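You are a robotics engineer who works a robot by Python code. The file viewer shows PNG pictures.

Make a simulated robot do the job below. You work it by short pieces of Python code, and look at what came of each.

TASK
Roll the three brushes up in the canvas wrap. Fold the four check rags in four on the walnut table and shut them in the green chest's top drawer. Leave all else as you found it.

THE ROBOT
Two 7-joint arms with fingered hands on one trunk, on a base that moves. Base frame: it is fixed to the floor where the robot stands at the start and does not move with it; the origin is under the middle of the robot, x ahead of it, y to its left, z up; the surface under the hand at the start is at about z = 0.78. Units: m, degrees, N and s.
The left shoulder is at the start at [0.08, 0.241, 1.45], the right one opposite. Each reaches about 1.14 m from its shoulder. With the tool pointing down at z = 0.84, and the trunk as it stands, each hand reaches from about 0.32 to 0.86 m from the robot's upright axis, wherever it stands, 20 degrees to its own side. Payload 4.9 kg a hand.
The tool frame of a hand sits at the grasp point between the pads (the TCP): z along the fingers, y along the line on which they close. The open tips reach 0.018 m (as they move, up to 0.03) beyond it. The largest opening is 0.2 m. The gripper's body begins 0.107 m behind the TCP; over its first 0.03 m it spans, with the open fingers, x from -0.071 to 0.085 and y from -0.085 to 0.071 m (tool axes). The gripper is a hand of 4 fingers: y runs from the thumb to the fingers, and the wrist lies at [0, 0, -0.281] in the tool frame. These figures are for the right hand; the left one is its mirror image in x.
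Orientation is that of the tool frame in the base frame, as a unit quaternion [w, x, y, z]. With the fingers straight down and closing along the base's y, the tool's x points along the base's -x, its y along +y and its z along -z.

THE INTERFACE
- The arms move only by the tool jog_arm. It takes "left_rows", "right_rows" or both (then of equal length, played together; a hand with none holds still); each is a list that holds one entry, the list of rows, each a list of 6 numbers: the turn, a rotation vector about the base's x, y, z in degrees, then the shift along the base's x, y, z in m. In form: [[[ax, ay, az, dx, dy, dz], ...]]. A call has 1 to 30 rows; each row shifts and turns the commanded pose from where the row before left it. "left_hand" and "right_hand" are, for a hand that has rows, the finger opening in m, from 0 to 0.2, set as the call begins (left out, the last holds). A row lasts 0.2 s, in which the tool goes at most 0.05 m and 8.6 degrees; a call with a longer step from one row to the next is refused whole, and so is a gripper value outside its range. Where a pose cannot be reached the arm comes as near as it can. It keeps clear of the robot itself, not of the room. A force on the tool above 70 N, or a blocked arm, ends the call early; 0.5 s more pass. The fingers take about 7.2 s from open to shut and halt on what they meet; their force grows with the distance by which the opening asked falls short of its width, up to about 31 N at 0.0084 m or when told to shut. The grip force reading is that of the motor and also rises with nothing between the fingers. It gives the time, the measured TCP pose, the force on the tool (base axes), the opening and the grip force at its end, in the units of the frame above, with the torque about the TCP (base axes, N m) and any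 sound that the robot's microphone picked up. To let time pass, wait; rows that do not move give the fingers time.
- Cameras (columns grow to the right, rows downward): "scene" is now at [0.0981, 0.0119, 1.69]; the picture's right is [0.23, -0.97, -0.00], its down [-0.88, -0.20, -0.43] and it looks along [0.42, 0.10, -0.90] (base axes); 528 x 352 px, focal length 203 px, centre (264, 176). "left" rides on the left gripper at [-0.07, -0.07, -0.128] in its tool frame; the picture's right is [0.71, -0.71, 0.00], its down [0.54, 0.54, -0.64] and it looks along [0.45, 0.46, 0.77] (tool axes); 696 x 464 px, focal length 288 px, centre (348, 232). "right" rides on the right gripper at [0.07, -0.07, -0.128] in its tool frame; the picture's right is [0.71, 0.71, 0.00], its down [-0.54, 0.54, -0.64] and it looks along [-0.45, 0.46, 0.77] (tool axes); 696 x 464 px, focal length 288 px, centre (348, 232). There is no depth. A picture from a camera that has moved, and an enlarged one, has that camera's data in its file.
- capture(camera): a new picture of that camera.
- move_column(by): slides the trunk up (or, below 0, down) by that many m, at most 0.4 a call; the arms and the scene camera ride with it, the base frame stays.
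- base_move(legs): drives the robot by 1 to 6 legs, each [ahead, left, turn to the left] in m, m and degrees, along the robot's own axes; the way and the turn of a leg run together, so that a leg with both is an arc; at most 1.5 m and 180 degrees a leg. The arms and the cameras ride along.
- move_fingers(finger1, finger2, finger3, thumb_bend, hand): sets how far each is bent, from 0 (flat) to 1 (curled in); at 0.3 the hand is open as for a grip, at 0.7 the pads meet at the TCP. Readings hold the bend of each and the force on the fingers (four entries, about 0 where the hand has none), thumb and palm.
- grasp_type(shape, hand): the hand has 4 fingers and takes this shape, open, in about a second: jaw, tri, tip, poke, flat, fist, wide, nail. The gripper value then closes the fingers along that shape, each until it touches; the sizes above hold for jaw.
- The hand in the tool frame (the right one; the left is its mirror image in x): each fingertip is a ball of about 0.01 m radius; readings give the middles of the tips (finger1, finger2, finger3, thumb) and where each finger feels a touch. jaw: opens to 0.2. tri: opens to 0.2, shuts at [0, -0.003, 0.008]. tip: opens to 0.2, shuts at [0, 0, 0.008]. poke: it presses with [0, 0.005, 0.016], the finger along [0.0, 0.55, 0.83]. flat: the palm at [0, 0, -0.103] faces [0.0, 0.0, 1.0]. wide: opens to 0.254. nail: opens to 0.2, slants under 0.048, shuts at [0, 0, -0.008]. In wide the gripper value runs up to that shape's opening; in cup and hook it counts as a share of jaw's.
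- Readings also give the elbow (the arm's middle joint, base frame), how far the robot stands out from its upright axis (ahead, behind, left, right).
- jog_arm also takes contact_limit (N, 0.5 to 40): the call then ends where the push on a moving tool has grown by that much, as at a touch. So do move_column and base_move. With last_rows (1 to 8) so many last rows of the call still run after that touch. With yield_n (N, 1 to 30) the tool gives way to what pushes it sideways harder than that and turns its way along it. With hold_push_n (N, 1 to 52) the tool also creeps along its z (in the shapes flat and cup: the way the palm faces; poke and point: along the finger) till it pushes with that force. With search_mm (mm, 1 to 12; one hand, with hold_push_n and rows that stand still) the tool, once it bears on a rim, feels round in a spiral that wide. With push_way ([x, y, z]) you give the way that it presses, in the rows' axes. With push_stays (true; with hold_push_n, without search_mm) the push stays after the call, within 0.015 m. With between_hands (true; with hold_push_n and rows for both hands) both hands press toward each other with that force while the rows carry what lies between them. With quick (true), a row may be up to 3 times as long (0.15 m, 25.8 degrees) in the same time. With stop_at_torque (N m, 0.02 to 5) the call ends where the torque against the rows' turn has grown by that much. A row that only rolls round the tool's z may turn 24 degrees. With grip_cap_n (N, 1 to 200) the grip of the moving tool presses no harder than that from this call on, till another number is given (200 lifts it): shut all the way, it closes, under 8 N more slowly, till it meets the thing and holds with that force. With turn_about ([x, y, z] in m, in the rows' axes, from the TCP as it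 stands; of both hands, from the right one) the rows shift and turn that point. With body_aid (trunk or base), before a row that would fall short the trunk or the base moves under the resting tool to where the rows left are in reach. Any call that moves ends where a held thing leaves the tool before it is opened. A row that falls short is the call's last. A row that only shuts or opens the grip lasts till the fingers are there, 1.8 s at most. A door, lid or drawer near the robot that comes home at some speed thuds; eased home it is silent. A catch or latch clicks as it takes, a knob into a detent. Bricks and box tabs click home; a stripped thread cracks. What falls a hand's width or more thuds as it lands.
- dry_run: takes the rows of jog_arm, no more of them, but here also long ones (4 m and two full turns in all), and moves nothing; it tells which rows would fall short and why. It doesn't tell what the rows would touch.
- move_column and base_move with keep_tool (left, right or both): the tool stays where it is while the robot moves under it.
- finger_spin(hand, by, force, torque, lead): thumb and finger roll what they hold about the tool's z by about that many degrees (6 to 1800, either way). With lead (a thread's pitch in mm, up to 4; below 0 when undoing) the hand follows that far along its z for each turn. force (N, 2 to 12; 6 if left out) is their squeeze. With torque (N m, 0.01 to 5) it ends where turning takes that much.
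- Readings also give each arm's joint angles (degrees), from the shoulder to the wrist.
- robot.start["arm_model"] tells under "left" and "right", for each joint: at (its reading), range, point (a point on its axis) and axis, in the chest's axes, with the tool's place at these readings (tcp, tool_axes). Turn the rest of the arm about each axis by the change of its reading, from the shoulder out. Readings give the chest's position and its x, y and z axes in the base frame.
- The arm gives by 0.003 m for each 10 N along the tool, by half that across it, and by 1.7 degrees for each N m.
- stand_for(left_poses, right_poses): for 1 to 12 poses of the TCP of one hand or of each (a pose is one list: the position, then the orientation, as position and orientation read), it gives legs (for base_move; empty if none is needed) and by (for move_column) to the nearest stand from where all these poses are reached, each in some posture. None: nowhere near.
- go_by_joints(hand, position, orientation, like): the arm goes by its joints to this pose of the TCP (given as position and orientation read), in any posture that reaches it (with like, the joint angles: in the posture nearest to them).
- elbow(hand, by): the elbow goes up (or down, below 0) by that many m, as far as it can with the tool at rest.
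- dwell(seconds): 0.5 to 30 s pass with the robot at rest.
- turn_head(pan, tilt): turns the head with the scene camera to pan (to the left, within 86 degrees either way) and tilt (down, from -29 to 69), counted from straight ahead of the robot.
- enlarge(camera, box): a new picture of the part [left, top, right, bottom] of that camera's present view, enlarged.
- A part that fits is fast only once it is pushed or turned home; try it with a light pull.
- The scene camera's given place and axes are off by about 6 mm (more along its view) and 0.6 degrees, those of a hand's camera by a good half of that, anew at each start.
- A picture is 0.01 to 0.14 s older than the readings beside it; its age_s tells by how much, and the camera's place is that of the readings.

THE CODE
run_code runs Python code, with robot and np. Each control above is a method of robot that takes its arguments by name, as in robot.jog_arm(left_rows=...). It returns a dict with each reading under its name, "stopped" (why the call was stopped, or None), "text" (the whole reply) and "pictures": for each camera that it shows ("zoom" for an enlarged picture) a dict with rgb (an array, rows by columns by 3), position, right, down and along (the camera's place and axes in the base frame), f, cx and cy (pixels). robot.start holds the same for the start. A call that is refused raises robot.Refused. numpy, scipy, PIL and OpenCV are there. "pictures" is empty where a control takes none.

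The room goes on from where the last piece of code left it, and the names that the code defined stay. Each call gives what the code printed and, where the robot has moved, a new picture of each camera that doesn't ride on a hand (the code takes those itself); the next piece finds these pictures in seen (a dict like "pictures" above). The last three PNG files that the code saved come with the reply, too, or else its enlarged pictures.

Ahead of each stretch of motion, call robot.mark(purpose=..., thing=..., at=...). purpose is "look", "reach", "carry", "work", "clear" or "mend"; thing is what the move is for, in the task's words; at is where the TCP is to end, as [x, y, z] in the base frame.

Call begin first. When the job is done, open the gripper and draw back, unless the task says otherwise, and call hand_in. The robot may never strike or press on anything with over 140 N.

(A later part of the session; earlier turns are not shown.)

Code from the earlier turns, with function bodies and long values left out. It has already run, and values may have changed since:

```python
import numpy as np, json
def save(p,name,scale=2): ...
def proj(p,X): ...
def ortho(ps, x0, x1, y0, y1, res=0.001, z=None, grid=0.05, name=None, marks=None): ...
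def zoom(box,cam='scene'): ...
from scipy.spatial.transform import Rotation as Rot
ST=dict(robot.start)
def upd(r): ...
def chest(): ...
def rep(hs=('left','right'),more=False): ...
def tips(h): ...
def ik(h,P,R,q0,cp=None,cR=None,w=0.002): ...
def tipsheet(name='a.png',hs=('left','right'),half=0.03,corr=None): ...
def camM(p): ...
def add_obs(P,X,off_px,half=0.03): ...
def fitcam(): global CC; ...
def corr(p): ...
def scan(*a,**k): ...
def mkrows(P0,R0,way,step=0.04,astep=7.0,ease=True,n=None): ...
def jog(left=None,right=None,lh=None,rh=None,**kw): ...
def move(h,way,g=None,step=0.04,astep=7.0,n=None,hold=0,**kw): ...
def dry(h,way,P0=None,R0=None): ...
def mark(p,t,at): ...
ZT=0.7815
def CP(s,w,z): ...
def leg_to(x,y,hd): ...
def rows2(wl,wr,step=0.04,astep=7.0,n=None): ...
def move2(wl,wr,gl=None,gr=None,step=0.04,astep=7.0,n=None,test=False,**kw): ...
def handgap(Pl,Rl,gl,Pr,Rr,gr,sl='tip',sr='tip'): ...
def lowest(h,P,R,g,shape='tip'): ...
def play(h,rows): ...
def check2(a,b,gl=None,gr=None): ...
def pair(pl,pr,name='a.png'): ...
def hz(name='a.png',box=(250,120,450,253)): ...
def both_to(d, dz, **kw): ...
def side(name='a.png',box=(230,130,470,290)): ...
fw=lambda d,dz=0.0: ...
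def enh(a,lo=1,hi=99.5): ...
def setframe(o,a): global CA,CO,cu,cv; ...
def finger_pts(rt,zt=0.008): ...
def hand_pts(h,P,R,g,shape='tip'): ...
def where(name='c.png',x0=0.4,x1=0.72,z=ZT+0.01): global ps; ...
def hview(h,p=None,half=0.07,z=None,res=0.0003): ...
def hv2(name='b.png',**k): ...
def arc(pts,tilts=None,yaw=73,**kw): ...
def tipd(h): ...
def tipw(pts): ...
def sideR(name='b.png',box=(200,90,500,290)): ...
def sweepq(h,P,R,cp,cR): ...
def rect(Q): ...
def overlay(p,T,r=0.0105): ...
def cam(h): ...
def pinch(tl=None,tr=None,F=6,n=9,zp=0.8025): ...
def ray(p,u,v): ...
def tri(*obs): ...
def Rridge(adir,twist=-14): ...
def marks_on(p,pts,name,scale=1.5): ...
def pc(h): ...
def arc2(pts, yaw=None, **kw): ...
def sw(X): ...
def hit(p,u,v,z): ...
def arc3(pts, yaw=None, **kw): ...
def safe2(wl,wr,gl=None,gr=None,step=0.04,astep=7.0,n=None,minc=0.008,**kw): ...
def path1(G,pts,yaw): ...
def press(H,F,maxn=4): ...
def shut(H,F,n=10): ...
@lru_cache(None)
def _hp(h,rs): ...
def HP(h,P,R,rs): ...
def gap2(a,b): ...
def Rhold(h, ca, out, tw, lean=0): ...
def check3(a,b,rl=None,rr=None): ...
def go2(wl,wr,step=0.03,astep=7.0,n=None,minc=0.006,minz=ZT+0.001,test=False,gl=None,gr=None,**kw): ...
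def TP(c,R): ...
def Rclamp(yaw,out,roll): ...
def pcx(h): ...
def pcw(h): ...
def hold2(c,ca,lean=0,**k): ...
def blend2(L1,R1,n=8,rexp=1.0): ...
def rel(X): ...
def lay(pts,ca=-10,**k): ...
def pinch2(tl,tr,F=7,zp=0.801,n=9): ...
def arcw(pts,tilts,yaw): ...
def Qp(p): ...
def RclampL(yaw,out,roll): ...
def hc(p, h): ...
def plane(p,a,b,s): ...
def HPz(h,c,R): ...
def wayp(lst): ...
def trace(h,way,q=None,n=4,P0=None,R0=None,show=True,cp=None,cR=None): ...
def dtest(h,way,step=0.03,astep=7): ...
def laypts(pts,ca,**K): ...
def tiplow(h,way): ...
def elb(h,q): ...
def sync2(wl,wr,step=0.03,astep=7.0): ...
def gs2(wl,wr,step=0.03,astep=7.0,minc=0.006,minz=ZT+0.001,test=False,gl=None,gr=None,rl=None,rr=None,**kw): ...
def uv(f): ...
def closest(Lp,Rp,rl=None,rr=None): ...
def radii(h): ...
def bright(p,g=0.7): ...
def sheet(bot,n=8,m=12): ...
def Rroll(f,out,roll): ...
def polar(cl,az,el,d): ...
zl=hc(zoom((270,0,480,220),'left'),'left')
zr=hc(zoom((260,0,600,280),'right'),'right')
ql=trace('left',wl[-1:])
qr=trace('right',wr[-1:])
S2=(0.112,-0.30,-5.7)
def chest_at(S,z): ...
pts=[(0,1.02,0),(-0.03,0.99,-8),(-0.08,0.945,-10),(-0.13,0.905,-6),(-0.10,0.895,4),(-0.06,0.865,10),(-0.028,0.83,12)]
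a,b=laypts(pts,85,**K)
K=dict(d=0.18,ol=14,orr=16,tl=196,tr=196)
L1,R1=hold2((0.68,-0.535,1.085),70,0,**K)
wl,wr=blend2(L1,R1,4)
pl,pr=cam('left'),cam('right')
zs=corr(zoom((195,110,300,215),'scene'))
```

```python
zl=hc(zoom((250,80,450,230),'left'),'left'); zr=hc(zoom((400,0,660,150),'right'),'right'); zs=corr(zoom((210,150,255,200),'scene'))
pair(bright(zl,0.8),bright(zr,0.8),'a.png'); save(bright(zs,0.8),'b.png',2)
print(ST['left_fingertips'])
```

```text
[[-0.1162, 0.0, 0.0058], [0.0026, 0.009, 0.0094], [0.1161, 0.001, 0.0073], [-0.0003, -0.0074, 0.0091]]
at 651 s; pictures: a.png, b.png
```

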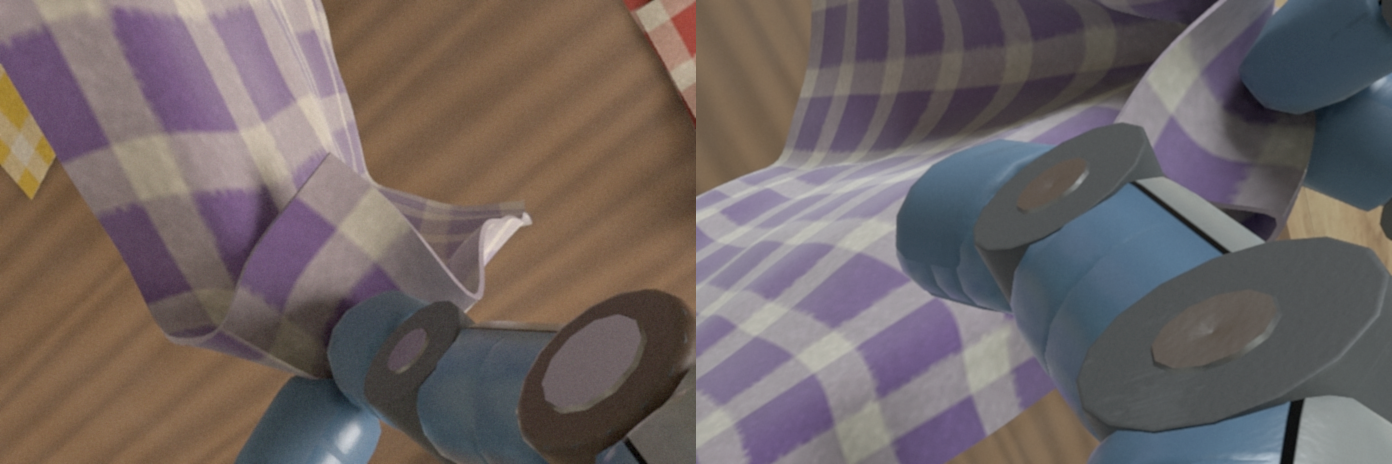

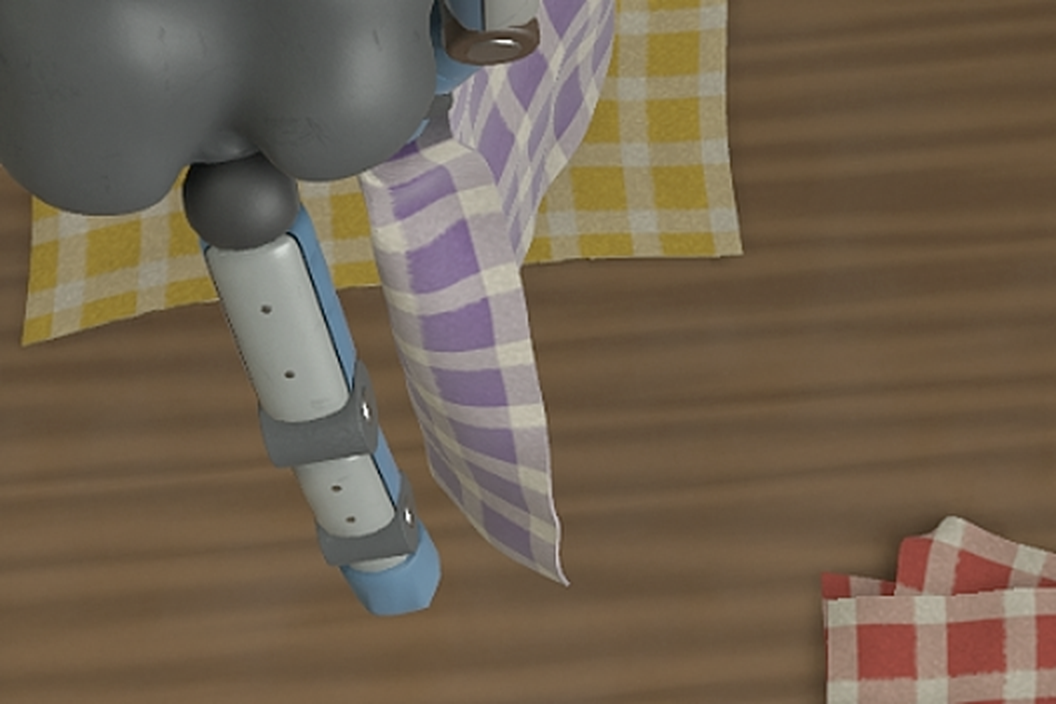

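```python
setframe(((pcw('left')+pcw('right'))/2)[:2],70)
print(rel(pcw('left')),rel(pcw('right')))
X=tri((zs,568/2,585/2),(zl,530,218)); print('K3',X,rel(X[0]),np.round(proj(zr,X[0])))
X=tri((zs,432/2,472/2),(zr,778-696,162)); print('crease',X,rel(X[0]),np.round(proj(zl,X[0])))
X=tri((zl,385,187),(zr,778-696,162)); print('crease2',X,rel(X[0]),np.round(proj(zs,X[0])*2))
for a in ((520,265),(545,195),(598,105)):
    print(a,[rel(hit(zs,a[0]/2,a[1]/2,z)).tolist() for z in (0.87,0.85)])
pr=cam('right'); marks_on(bright(pr,0.8),{k:hit(zs,a[0]/2,a[1]/2,0.86) for k,a in (('a',(520,265)),('b',(545,195)),('c',(598,105)),('cr',(432,472)))},'a.png',1.6)
```

```text
[-0.     0.09   1.084] [ 0.    -0.09   1.086]
K3 (array([ 0.5529, -0.5298,  0.8728]), [0.0012, 0.0012]) [-0.037  0.122  0.873] [141. -26.]
crease (array([ 0.6068, -0.4948,  0.8603]), [0.0006, 0.0006]) [0.014 0.083 0.86 ] [377. 181.]
crease2 (array([ 0.6028, -0.4926,  0.8512]), [0.0013, 0.0013]) [0.015 0.088 0.851] [433. 497.]
(520, 265) [[-0.001, 0.01, 0.87], [0.004, -0.001, 0.85]]
(545, 195) [[-0.004, -0.018, 0.87], [0.001, -0.029, 0.85]]
(598, 105) [[-0.015, -0.055, 0.87], [-0.011, -0.068, 0.85]]
at 651 s; pictures: a.png
```

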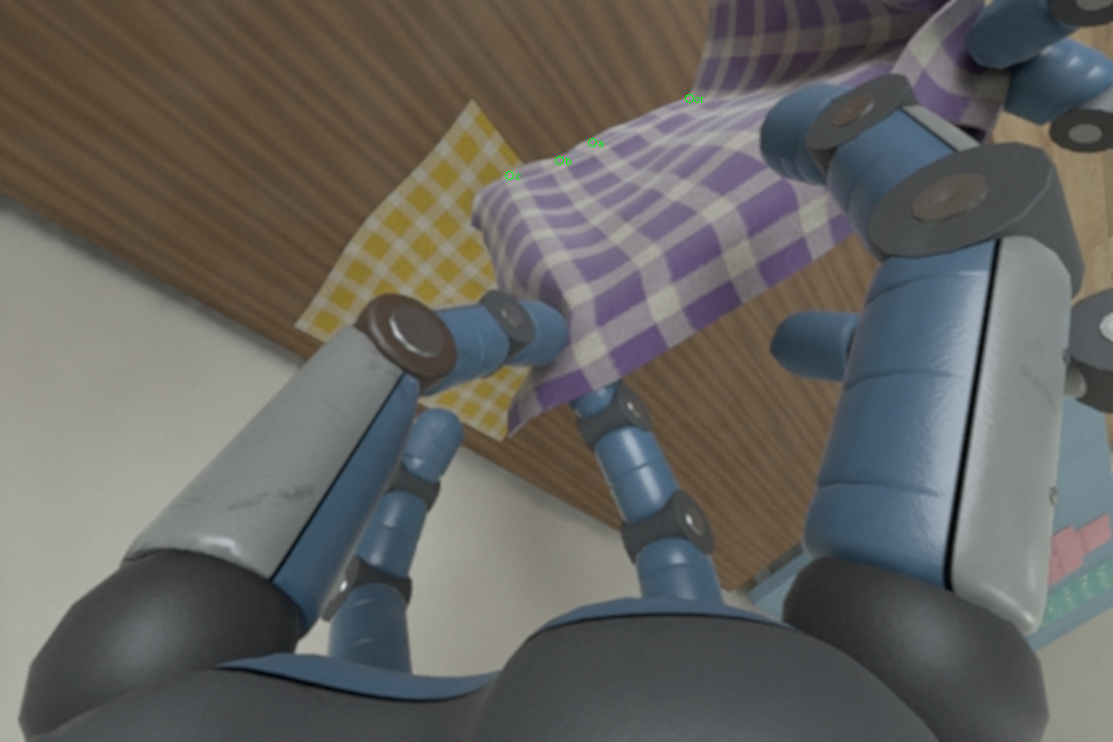

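```python
leg=leg_to(0.10,-0.32,8.0); print(leg)
mark('carry','purple check rag',[0.59,-0.137,1.09])
r=upd(robot.base_move(legs=[leg])); print(r['text'][:300])
rep(); print(tipd('left'),tipd('right'),pcw('left'),pcw('right'))
pl,pr=cam('left'),cam('right'); pair(pl,pr,'a.png'); ps=corr(robot.capture(camera='scene')['pictures']['scene']); save(bright(ps,0.8),'b.png',2.2)
```

```text
[0.018057107773740567, 0.22901853894669796, 15.9]
clock: 653.6
left_position: [0.5794, -0.1415, 1.0935]
left_orientation: [0.12, -0.102, 0.987, -0.021]
left_contact_force: [0.6, -1.5, 0.4]
left_wrist_torque: [0.22, -0.05, 0.04]
left_finger_gap: 0.0
left_finger_force: 30.8
left_shape: tip
left_bend: [0.26, 0.7, 0.26, 0.7]
left_finger forces: [0.0, 0
t 653.6 stopped None base [0.0959, -0.3252, 7.8] chest z 1.4496
  left [0.5794, -0.1415, 1.0935] z [ 0.24 -0.02 -0.97] y [-0.2   0.98 -0.07] F [0.6, -1.5, 0.4] gap 0.0 grip 30.8 ff [0.0, 0.1, 0.1, 0.0, 0.0, 0.1] q [41.1, 105.7, -112.3, 139.0, 67.8, -63.3, -162.6]
  right [0.7624, -0.1592, 1.0911] z [-0.27  0.02 -0.96] y [-0.19  0.98  0.07] F [-0.2, -1.6, 0.1] gap 0.0803 grip 0.0 ff [0.0, 0.0, 0.0, 0.1, 0.0, 0.0] q [11.1, 85.6, -95.2, 72.7, 102.4, -88.2, -33.0]
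0.0167 0.0174 [ 0.58038202 -0.14111195  1.0842043 ] [ 0.76011588 -0.15528953  1.08610465]
at 654 s; pictures: scene, a.png, b.png
```

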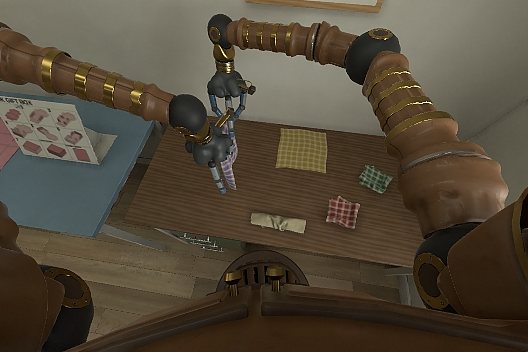

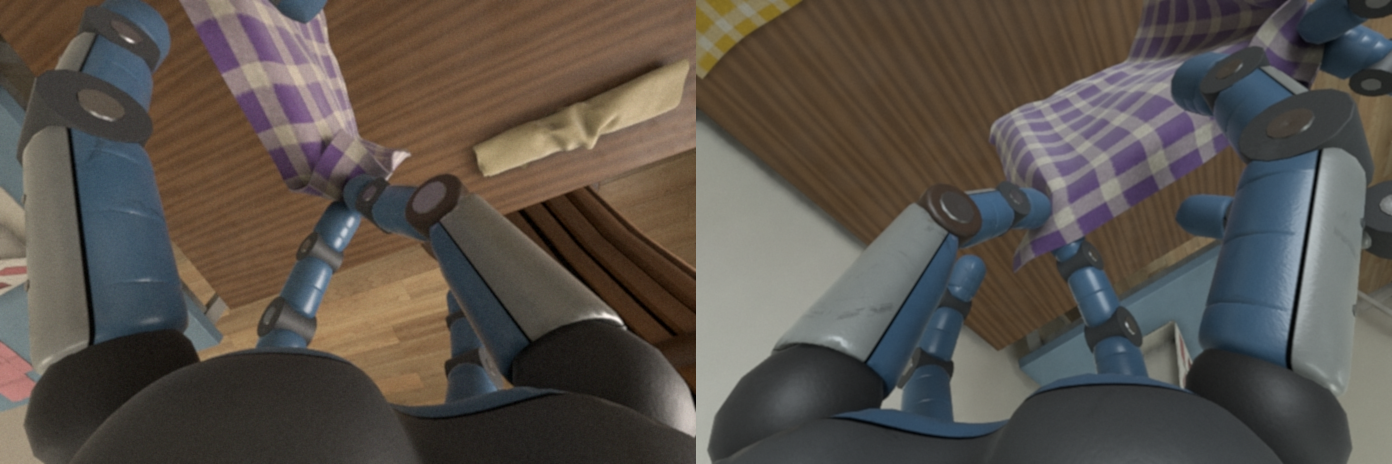

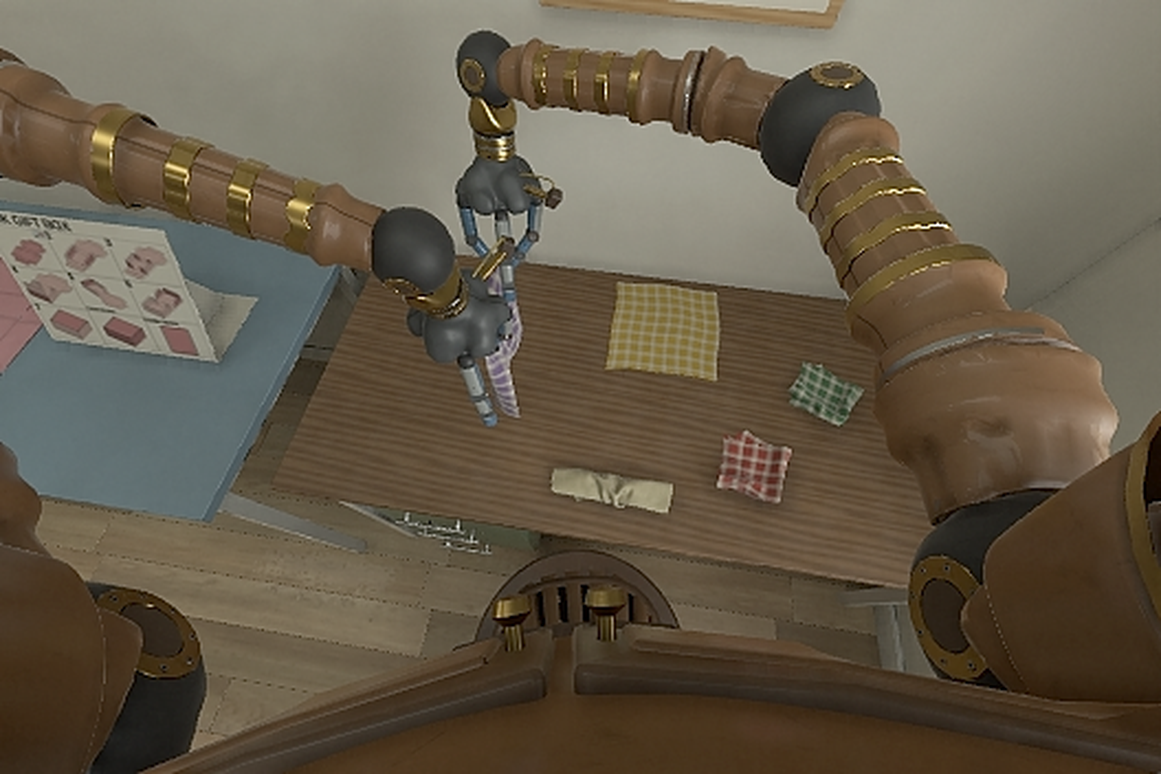

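```python
setframe((0.685,-0.125),85); OL,OR=pcx('left'),pcx('right')
K=dict(d=0.18,ol=14,orr=16,tl=196,tr=196)
wl,wr=laypts([(0.015,1.04,0),(-0.018,1.005,-6),(-0.062,0.968,-9),(-0.112,0.93,-10),(-0.165,0.895,-10)],85,**K)
mark('work','purple check rag',wr[-1][0])
r=gs2(wl,wr,step=0.018,astep=5)
rep(); print(tipd('left'),tipd('right'))
pl,pr=cam('left'),cam('right'); pair(pl,pr,'a.png'); zs=corr(zoom((200,125,300,210),'scene')); save(bright(zs,0.8),'b.png',2)
```

```text
t 659.1 stopped None base [0.0959, -0.3255, 7.8] chest z 1.4488
  left [0.5812, -0.2851, 0.9046] z [ 0.26  0.15 -0.95] y [-0.18  0.98  0.1 ] F [-1.1, -2.5, 0.3] gap 0.0 grip 30.9 ff [0.1, 0.1, 0.0, 0.0, 0.1, 0.0] q [10.6, 83.4, -124.4, 117.1, 54.0, -76.6, -149.3]
  right [0.7631, -0.3031, 0.8992] z [-0.26  0.19 -0.95] y [-0.18  0.95  0.25] F [-0.3, -2.1, 0.0] gap 0.0803 grip 0.2 ff [0.0, 0.0, 0.1, 0.0, 0.0, 0.1] q [31.0, 70.9, -103.5, 79.8, 92.3, -72.3, -47.0]
0.0167 0.0174
at 659 s; pictures: scene, a.png, b.png
```

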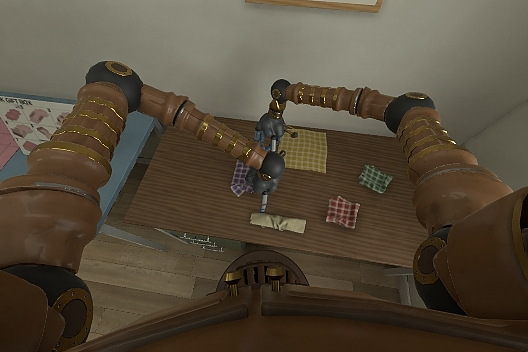

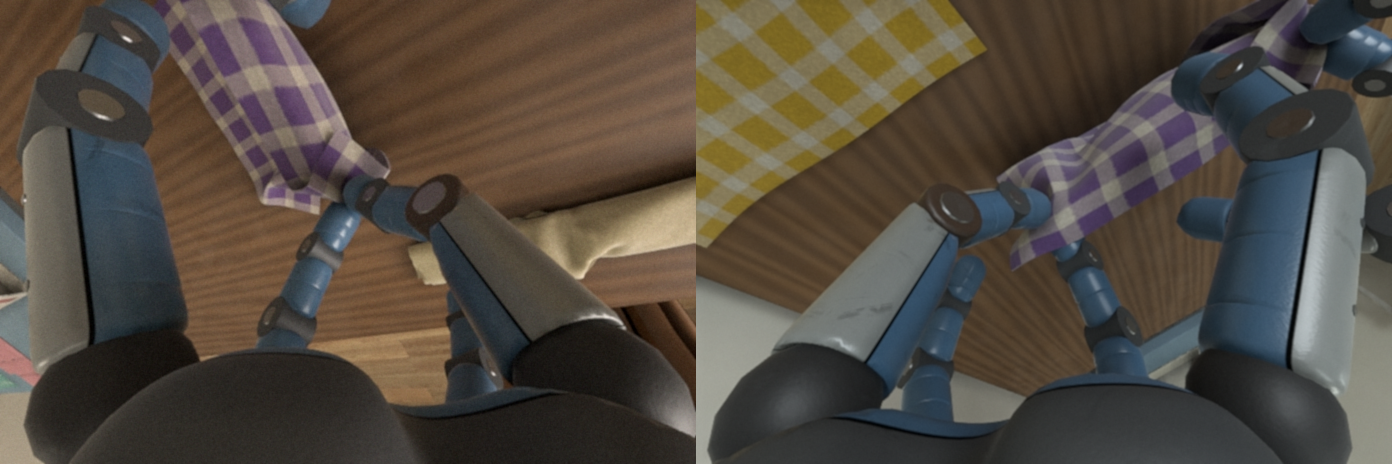

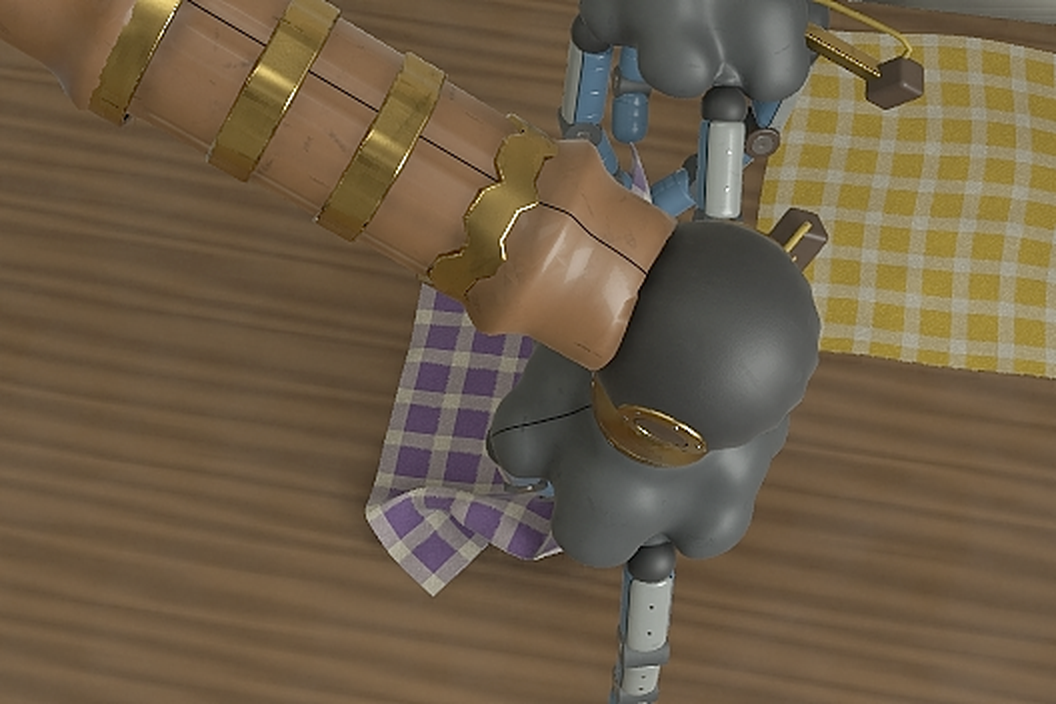

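```python
zs=corr(zoom((225,158,265,202),'scene')); save(bright(zs,0.8),'a.png',2)
zl=hc(zoom((200,80,420,240),'left'),'left'); zr=hc(zoom((420,0,680,150),'right'),'right'); pair(bright(zl,0.8),bright(zr,0.7),'b.png')
ortho([bright(zs,0.8)],0.48,0.76,-0.32,-0.06,res=0.0003,grid=0.02,z=ZT+0.002,name='c.png');
```

```text
at 659 s; pictures: a.png, b.png, c.png
```

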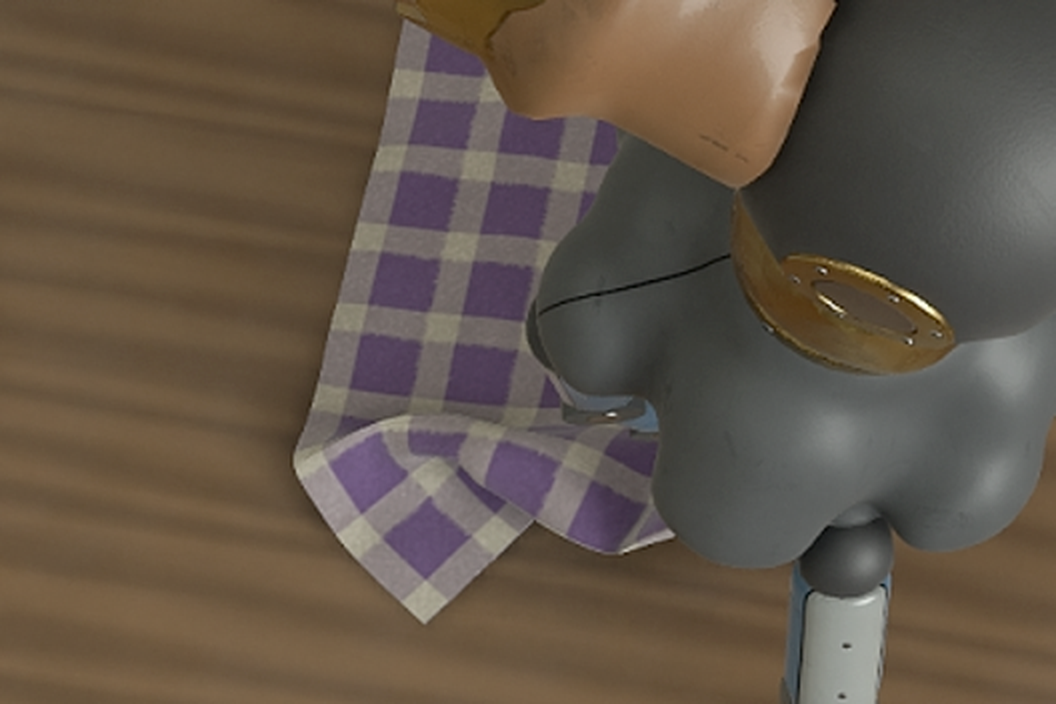

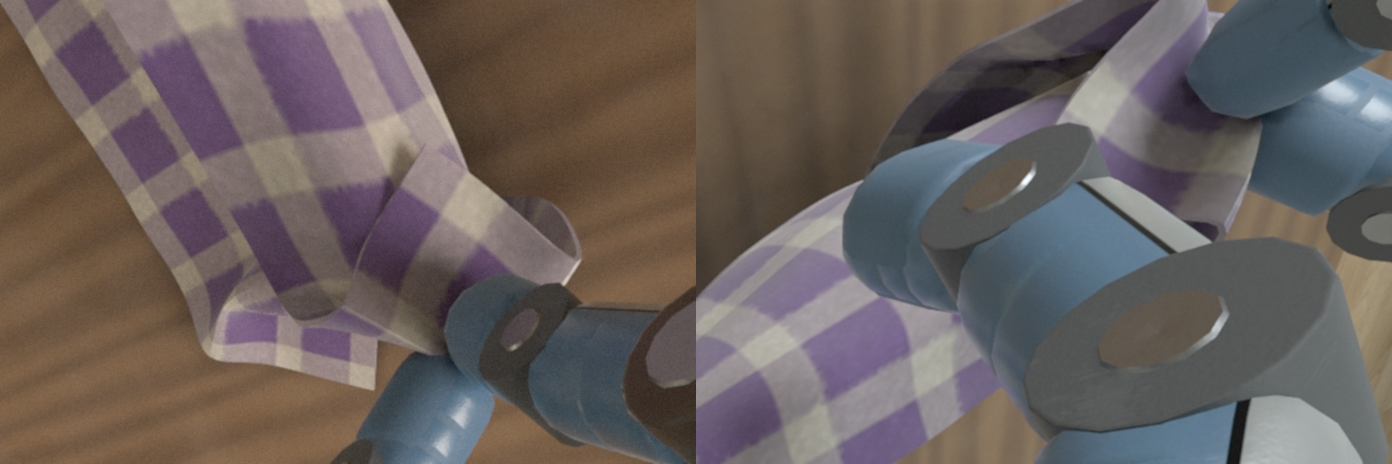

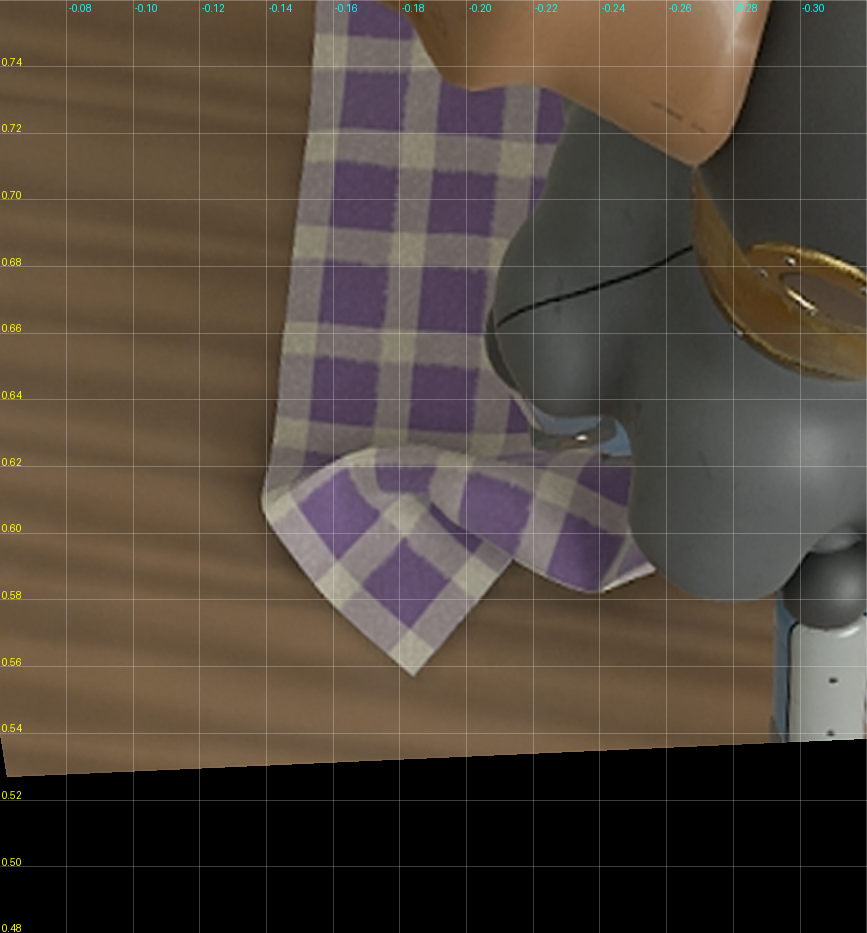

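```python
def lay3(pts,ca,**K):
    wl=[];wr=[]
    for s,w,z,ln in pts:
        L,R_=hold2(CP(s,w,z),ca,ln,**K); wl.append(L); wr.append(R_)
    return wl,wr
wl,wr=lay3([(-0.228,-0.014,0.895,-13)],85,**K)
mark('work','purple check rag',wr[-1][0])
r=gs2(wl,wr,step=0.013,astep=5)
rep(); print(tipd('left'),tipd('right'))
pl,pr=cam('left'),cam('right'); pair(pl,pr,'a.png'); zs=corr(zoom((225,135,290,205),'scene')); save(bright(zs,0.8),'b.png',2)
```

```text
t 661.0 stopped None base [0.0959, -0.3255, 7.8] chest z 1.4494
  left [0.5874, -0.348, 0.9041] z [ 0.26  0.2  -0.95] y [-0.18  0.97  0.15] F [1.2, -2.4, 1.3] gap 0.0 grip 31.0 ff [0.1, 0.1, 0.0, 0.1, 0.1, 0.0] q [1.5, 81.6, -121.0, 109.3, 58.9, -80.1, -150.5]
  right [0.7708, -0.3664, 0.8992] z [-0.25  0.24 -0.94] y [-0.18  0.94  0.29] F [0.9, -0.5, -0.1] gap 0.0803 grip 0.0 ff [0.0, 0.0, 0.0, 0.1, 0.0, 0.0] q [38.8, 70.5, -104.0, 82.0, 92.8, -72.1, -53.2]
0.0167 0.0174
at 661 s; pictures: scene, a.png, b.png
```

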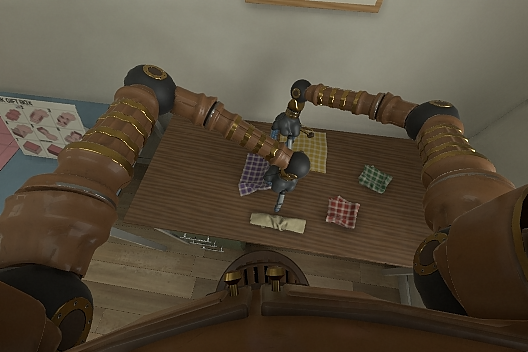

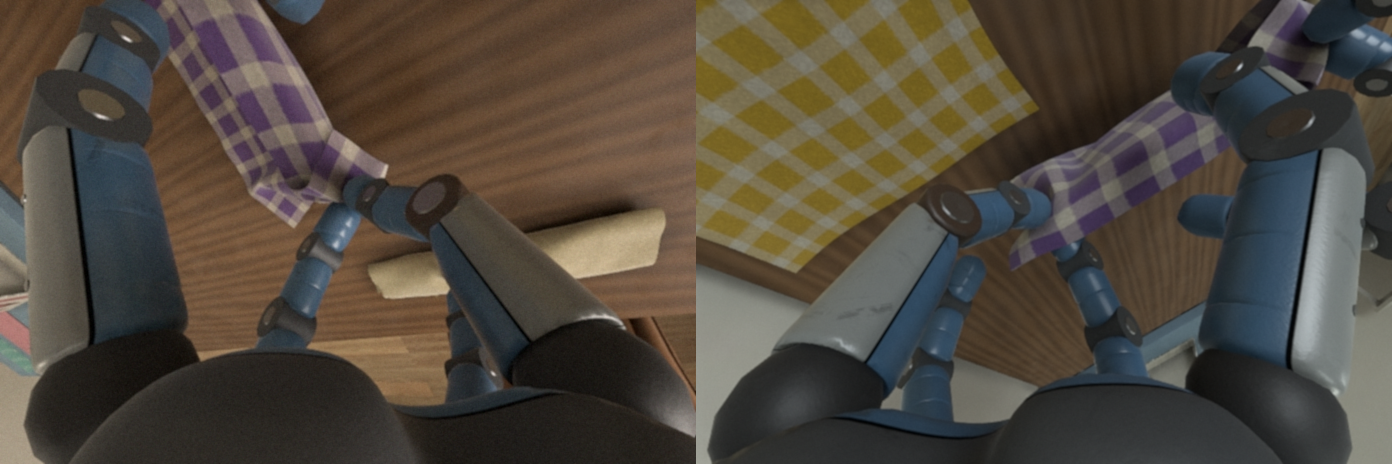

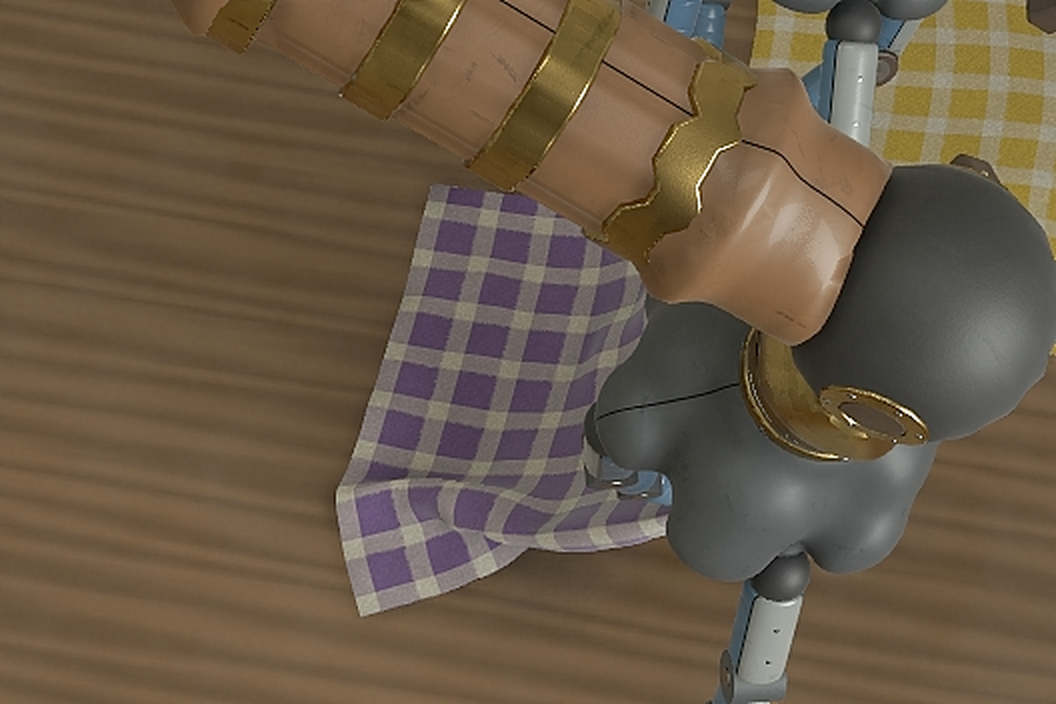

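```python
zs=corr(zoom((232,165,277,202),'scene')); save(bright(zs,0.8),'a.png',2)
zl=hc(zoom((220,110,400,240),'left'),'left'); save(bright(zl,0.8),'b.png',1.5)
zs2=corr(zoom((225,135,290,205),'scene')); ortho([bright(zs2,0.8)],0.50,0.84,-0.38,-0.10,res=0.0004,grid=0.02,z=ZT+0.002,name='c.png');
```

```text
at 661 s; pictures: a.png, b.png, c.png
```

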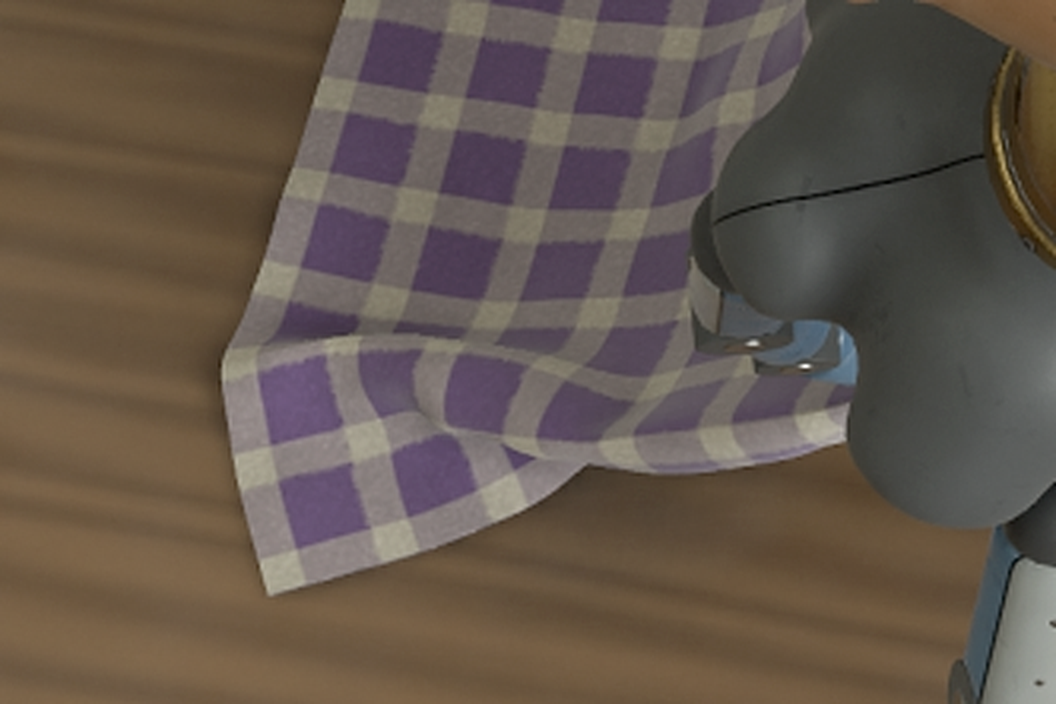

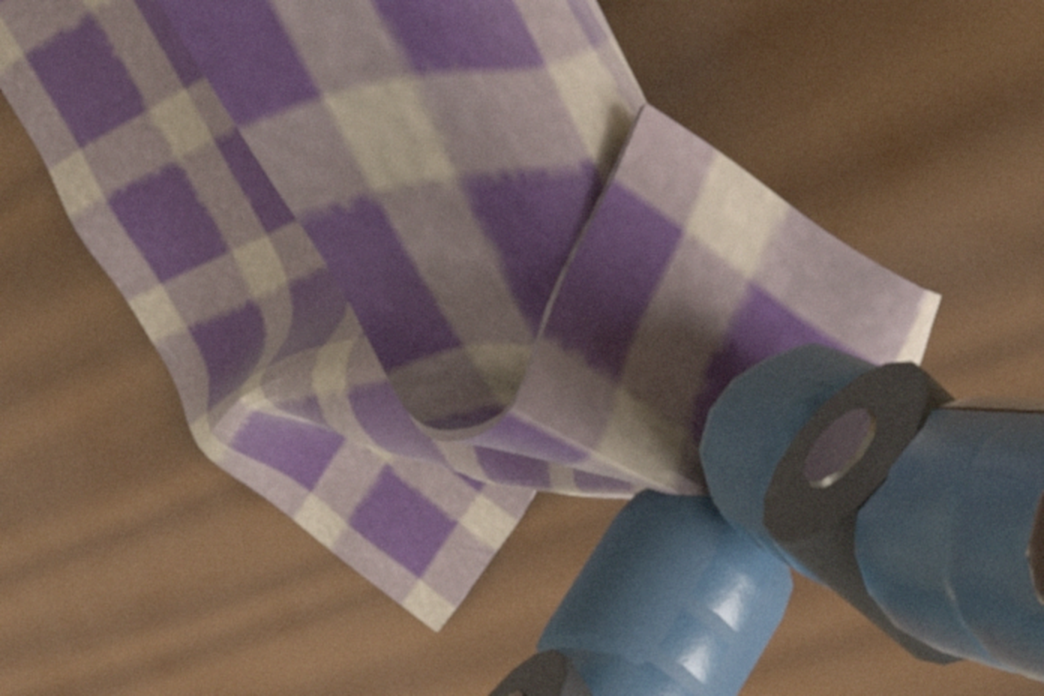

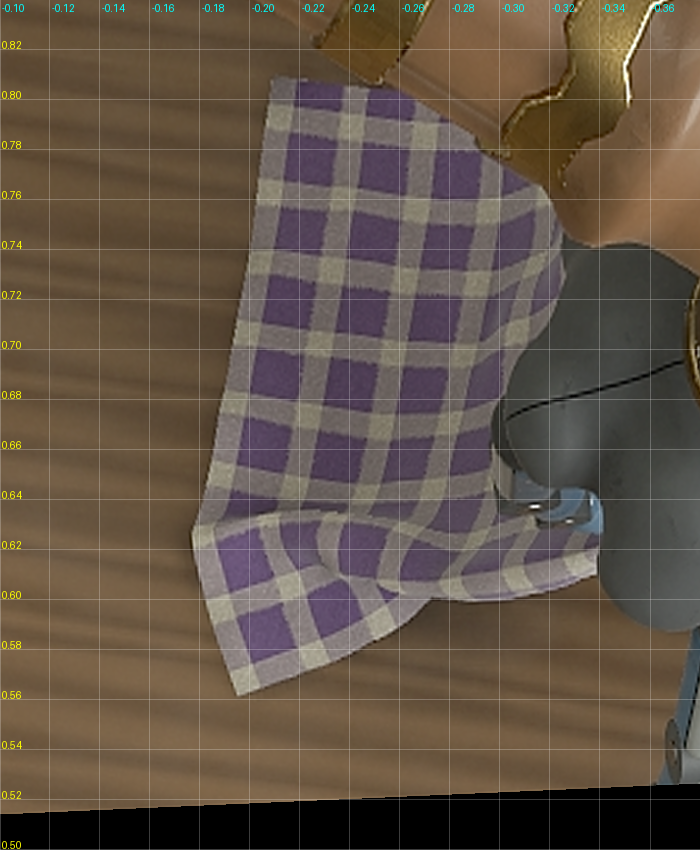

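```python
K=dict(d=0.181,ol=14,orr=14,tl=196,tr=196)
wl,wr=lay3([(-0.222,-0.008,0.95,-8),(-0.21,0.005,1.0,-3),(-0.205,0.015,1.045,0)],84,**K)
mark('mend','purple check rag',wr[-1][0])
r=gs2(wl,wr,step=0.018,astep=5)
rep(); print(tipd('left'),tipd('right'))
pl,pr=cam('left'),cam('right'); pair(pl,pr,'a.png'); zs=corr(zoom((225,125,305,210),'scene')); marks_on(bright(zs,0.8),{'L':pcw('left'),'R':pcw('right'),'Lb':pcw('left')-[0,0,0.23],'Rb':pcw('right')-[0,0,0.23]},'b.png',2)
```

```text
t 663.6 stopped None base [0.0959, -0.3255, 7.8] chest z 1.4492
  left [0.5612, -0.3185, 1.0546] z [ 0.24 -0.02 -0.97] y [-0.17  0.98 -0.07] F [0.4, -3.1, -0.4] gap 0.0 grip 30.9 ff [0.1, 0.0, 0.1, 0.1, 0.0, 0.0] q [17.4, 91.6, -109.3, 130.5, 64.0, -77.7, -149.4]
  right [0.7441, -0.3414, 1.0501] z [-0.24  0.03 -0.97] y [-0.17  0.98  0.07] F [-0.7, 0.1, -2.1] gap 0.0803 grip 0.0 ff [0.1, 0.0, 0.0, 0.2, 0.1, 0.0] q [34.0, 84.7, -100.3, 94.3, 97.2, -83.7, -33.0]
0.0167 0.0174
at 664 s; pictures: scene, a.png, b.png
```

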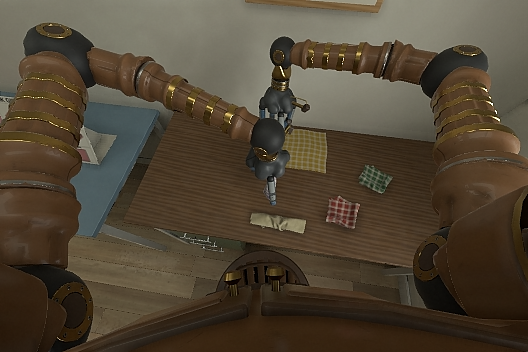

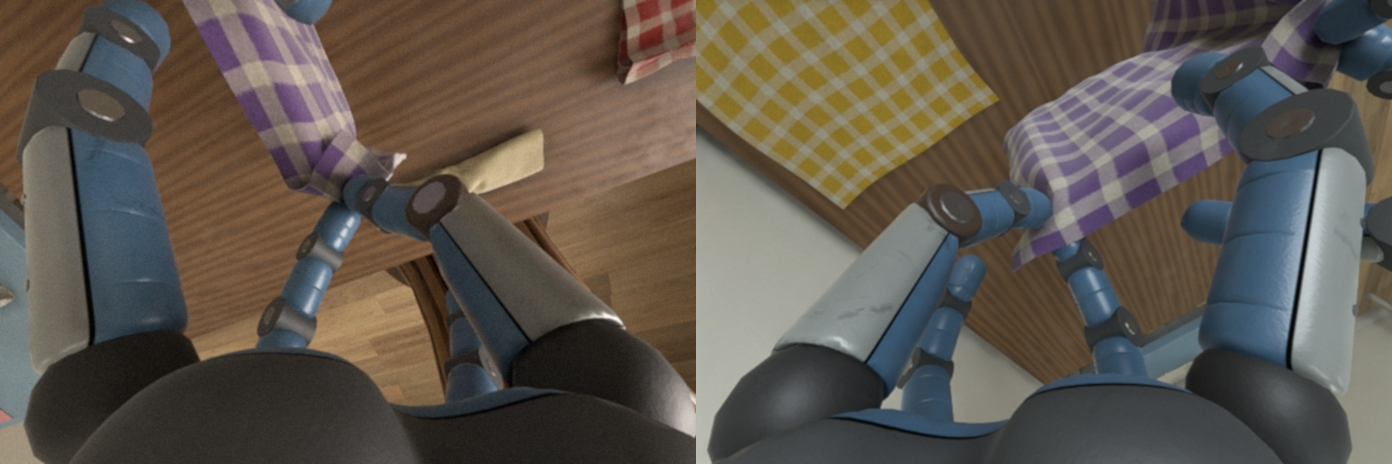

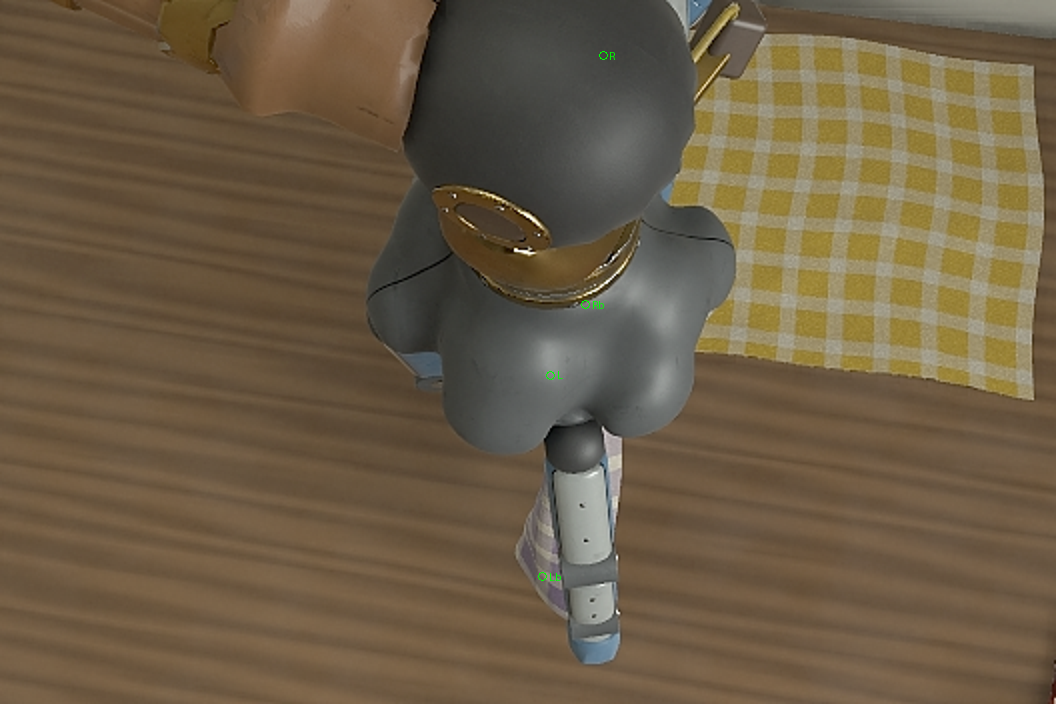

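```python
def lay4(pts):
    wl=[];wr=[]
    for s,w,z,ln,ca,k in pts:
        L,R_=hold2(CP(s,w,z),ca,ln,**{**K,**k}); wl.append(L); wr.append(R_)
    return wl,wr
P1=[(-0.195,0.015,1.018,5,84,{}),(-0.158,0.015,0.995,10,84,{}),(-0.112,0.017,0.957,11,83,dict(orr=12)),(-0.058,0.02,0.912,9,82,dict(orr=10,tl=200))]
P2=[(-0.01,0.022,0.868,6,82,dict(orr=8,tl=210)),(0.03,0.025,0.835,4,82,dict(orr=7,tl=220,ol=12)),(0.05,0.025,0.818,3,82,dict(orr=6,tl=228,ol=10))]
wl,wr=lay4(P1+P2); gs2(wl,wr,step=0.018,astep=5,test=True); print(trace('right',wr,show=False))
wl,wr=lay4(P1)
mark('mend','purple check rag',wr[-1][0])
r=gs2(wl,wr,step=0.018,astep=5)
rep(); print(tipd('left'),tipd('right'))
pl,pr=cam('left'),cam('right'); pair(pl,pr,'a.png'); zs=corr(zoom((215,125,305,210),'scene')); save(bright(zs,0.8),'b.png',2)
```

```text
NOT MOVED 22 [0.038 0.037 0.037 0.037 0.037 0.037 0.037 0.037 0.037 0.039 0.041 0.042
 0.045 0.049 0.054 0.052 0.048 0.045 0.041 0.038 0.036 0.035] 0.7978 every row is in reach

[  -8.1   68.8 -103.9   45.5   88.8  -70.2  -34.5]
t 670.0 stopped None base [0.0959, -0.3255, 7.8] chest z 1.4506
  left [0.57, -0.1675, 0.9207] z [ 0.22 -0.19 -0.96] y [-0.2   0.95 -0.23] F [1.2, -4.4, -0.1] gap 0.0 grip 31.0 ff [0.0, 0.0, 0.1, 0.0, 0.0, 0.1] q [43.1, 84.7, -128.0, 128.8, 44.7, -54.3, -162.6]
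  right [0.7515, -0.1969, 0.918] z [-0.2  -0.13 -0.97] y [-0.14  0.98 -0.11] F [-0.7, -1.1, -0.5] gap 0.0803 grip 0.0 ff [0.0, 0.0, 0.0, 0.0, 0.0, 0.1] q [7.8, 76.8, -106.1, 68.3, 91.3, -81.3, -28.2]
0.0167 0.0174
at 670 s; pictures: scene, a.png, b.png
```

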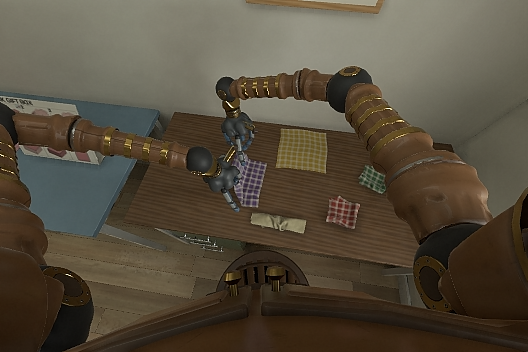

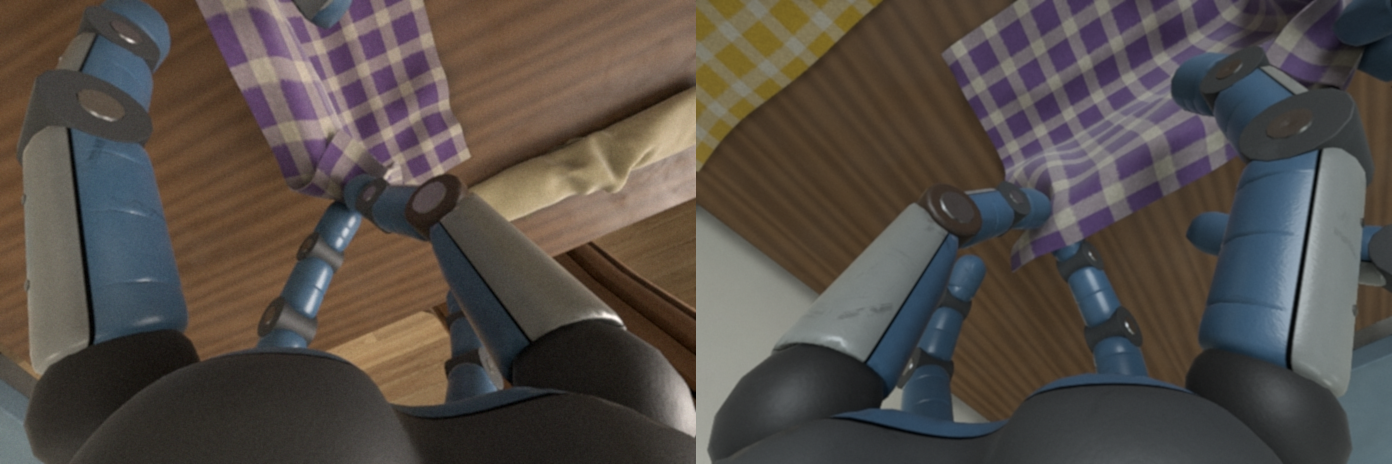

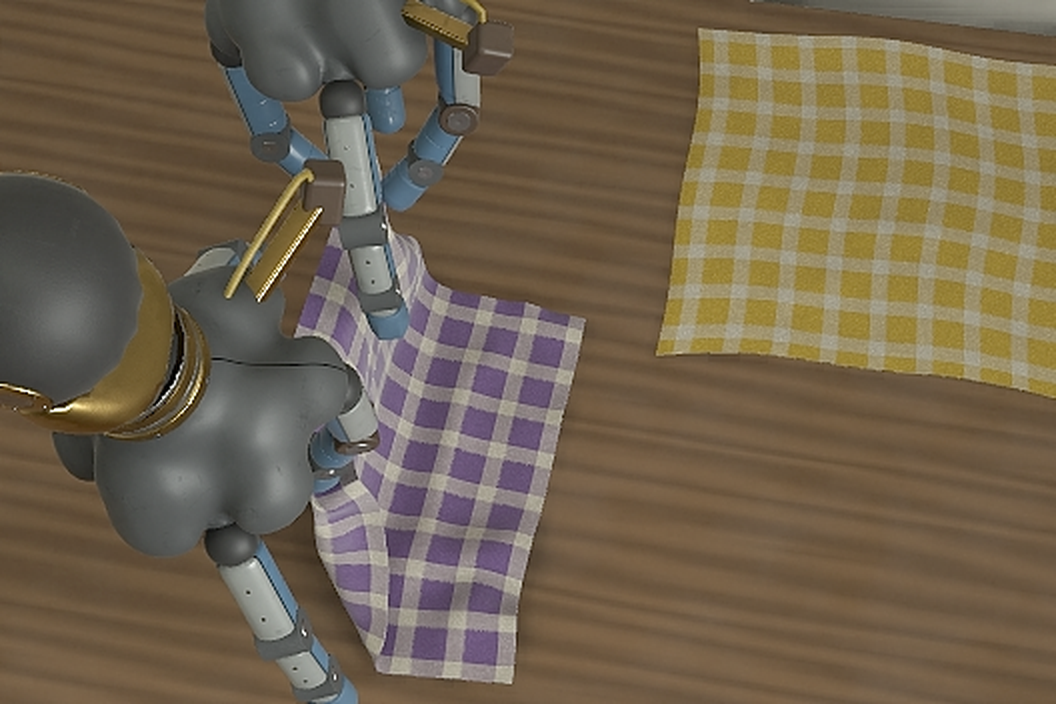

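```python
wl,wr=lay4(P2)
mark('mend','purple check rag',wr[-1][0])
r=gs2(wl,wr,step=0.016,astep=5)
rep(); print(tipd('left'),tipd('right'),tips('left').round(3),tips('right').round(3))
pl,pr=cam('left'),cam('right'); pair(pl,pr,'a.png'); zs=corr(zoom((195,125,285,210),'scene')); save(bright(zs,0.8),'b.png',2)
```

```text
t 672.6 stopped None base [0.0959, -0.3255, 7.8] chest z 1.4499
  left [0.574, -0.0588, 0.8266] z [ 0.16 -0.08 -0.98] y [-0.63  0.76 -0.16] F [-0.4, -1.2, 0.4] gap 0.0 grip 30.8 ff [0.0, 0.0, 0.1, 0.1, 0.0, 0.0] q [52.1, 77.6, -132.6, 117.6, 46.0, -54.3, -152.7]
  right [0.7553, -0.0885, 0.8226] z [-0.11 -0.04 -0.99] y [-0.13  0.99 -0.02] F [-2.1, -0.1, 0.2] gap 0.0803 grip 0.1 ff [0.0, 0.0, 0.1, 0.1, 0.1, 0.0] q [-7.5, 68.9, -104.0, 47.1, 88.0, -70.2, -33.2]
0.0167 0.0174 [[ 0.663  0.016  0.829]
 [ 0.568 -0.054  0.816]
 [ 0.487 -0.134  0.811]
 [ 0.58  -0.065  0.819]] [[ 0.661 -0.102  0.826]
 [ 0.753 -0.076  0.816]
 [ 0.821 -0.08   0.807]
 [ 0.755 -0.093  0.819]]
at 673 s; pictures: scene, a.png, b.png
```

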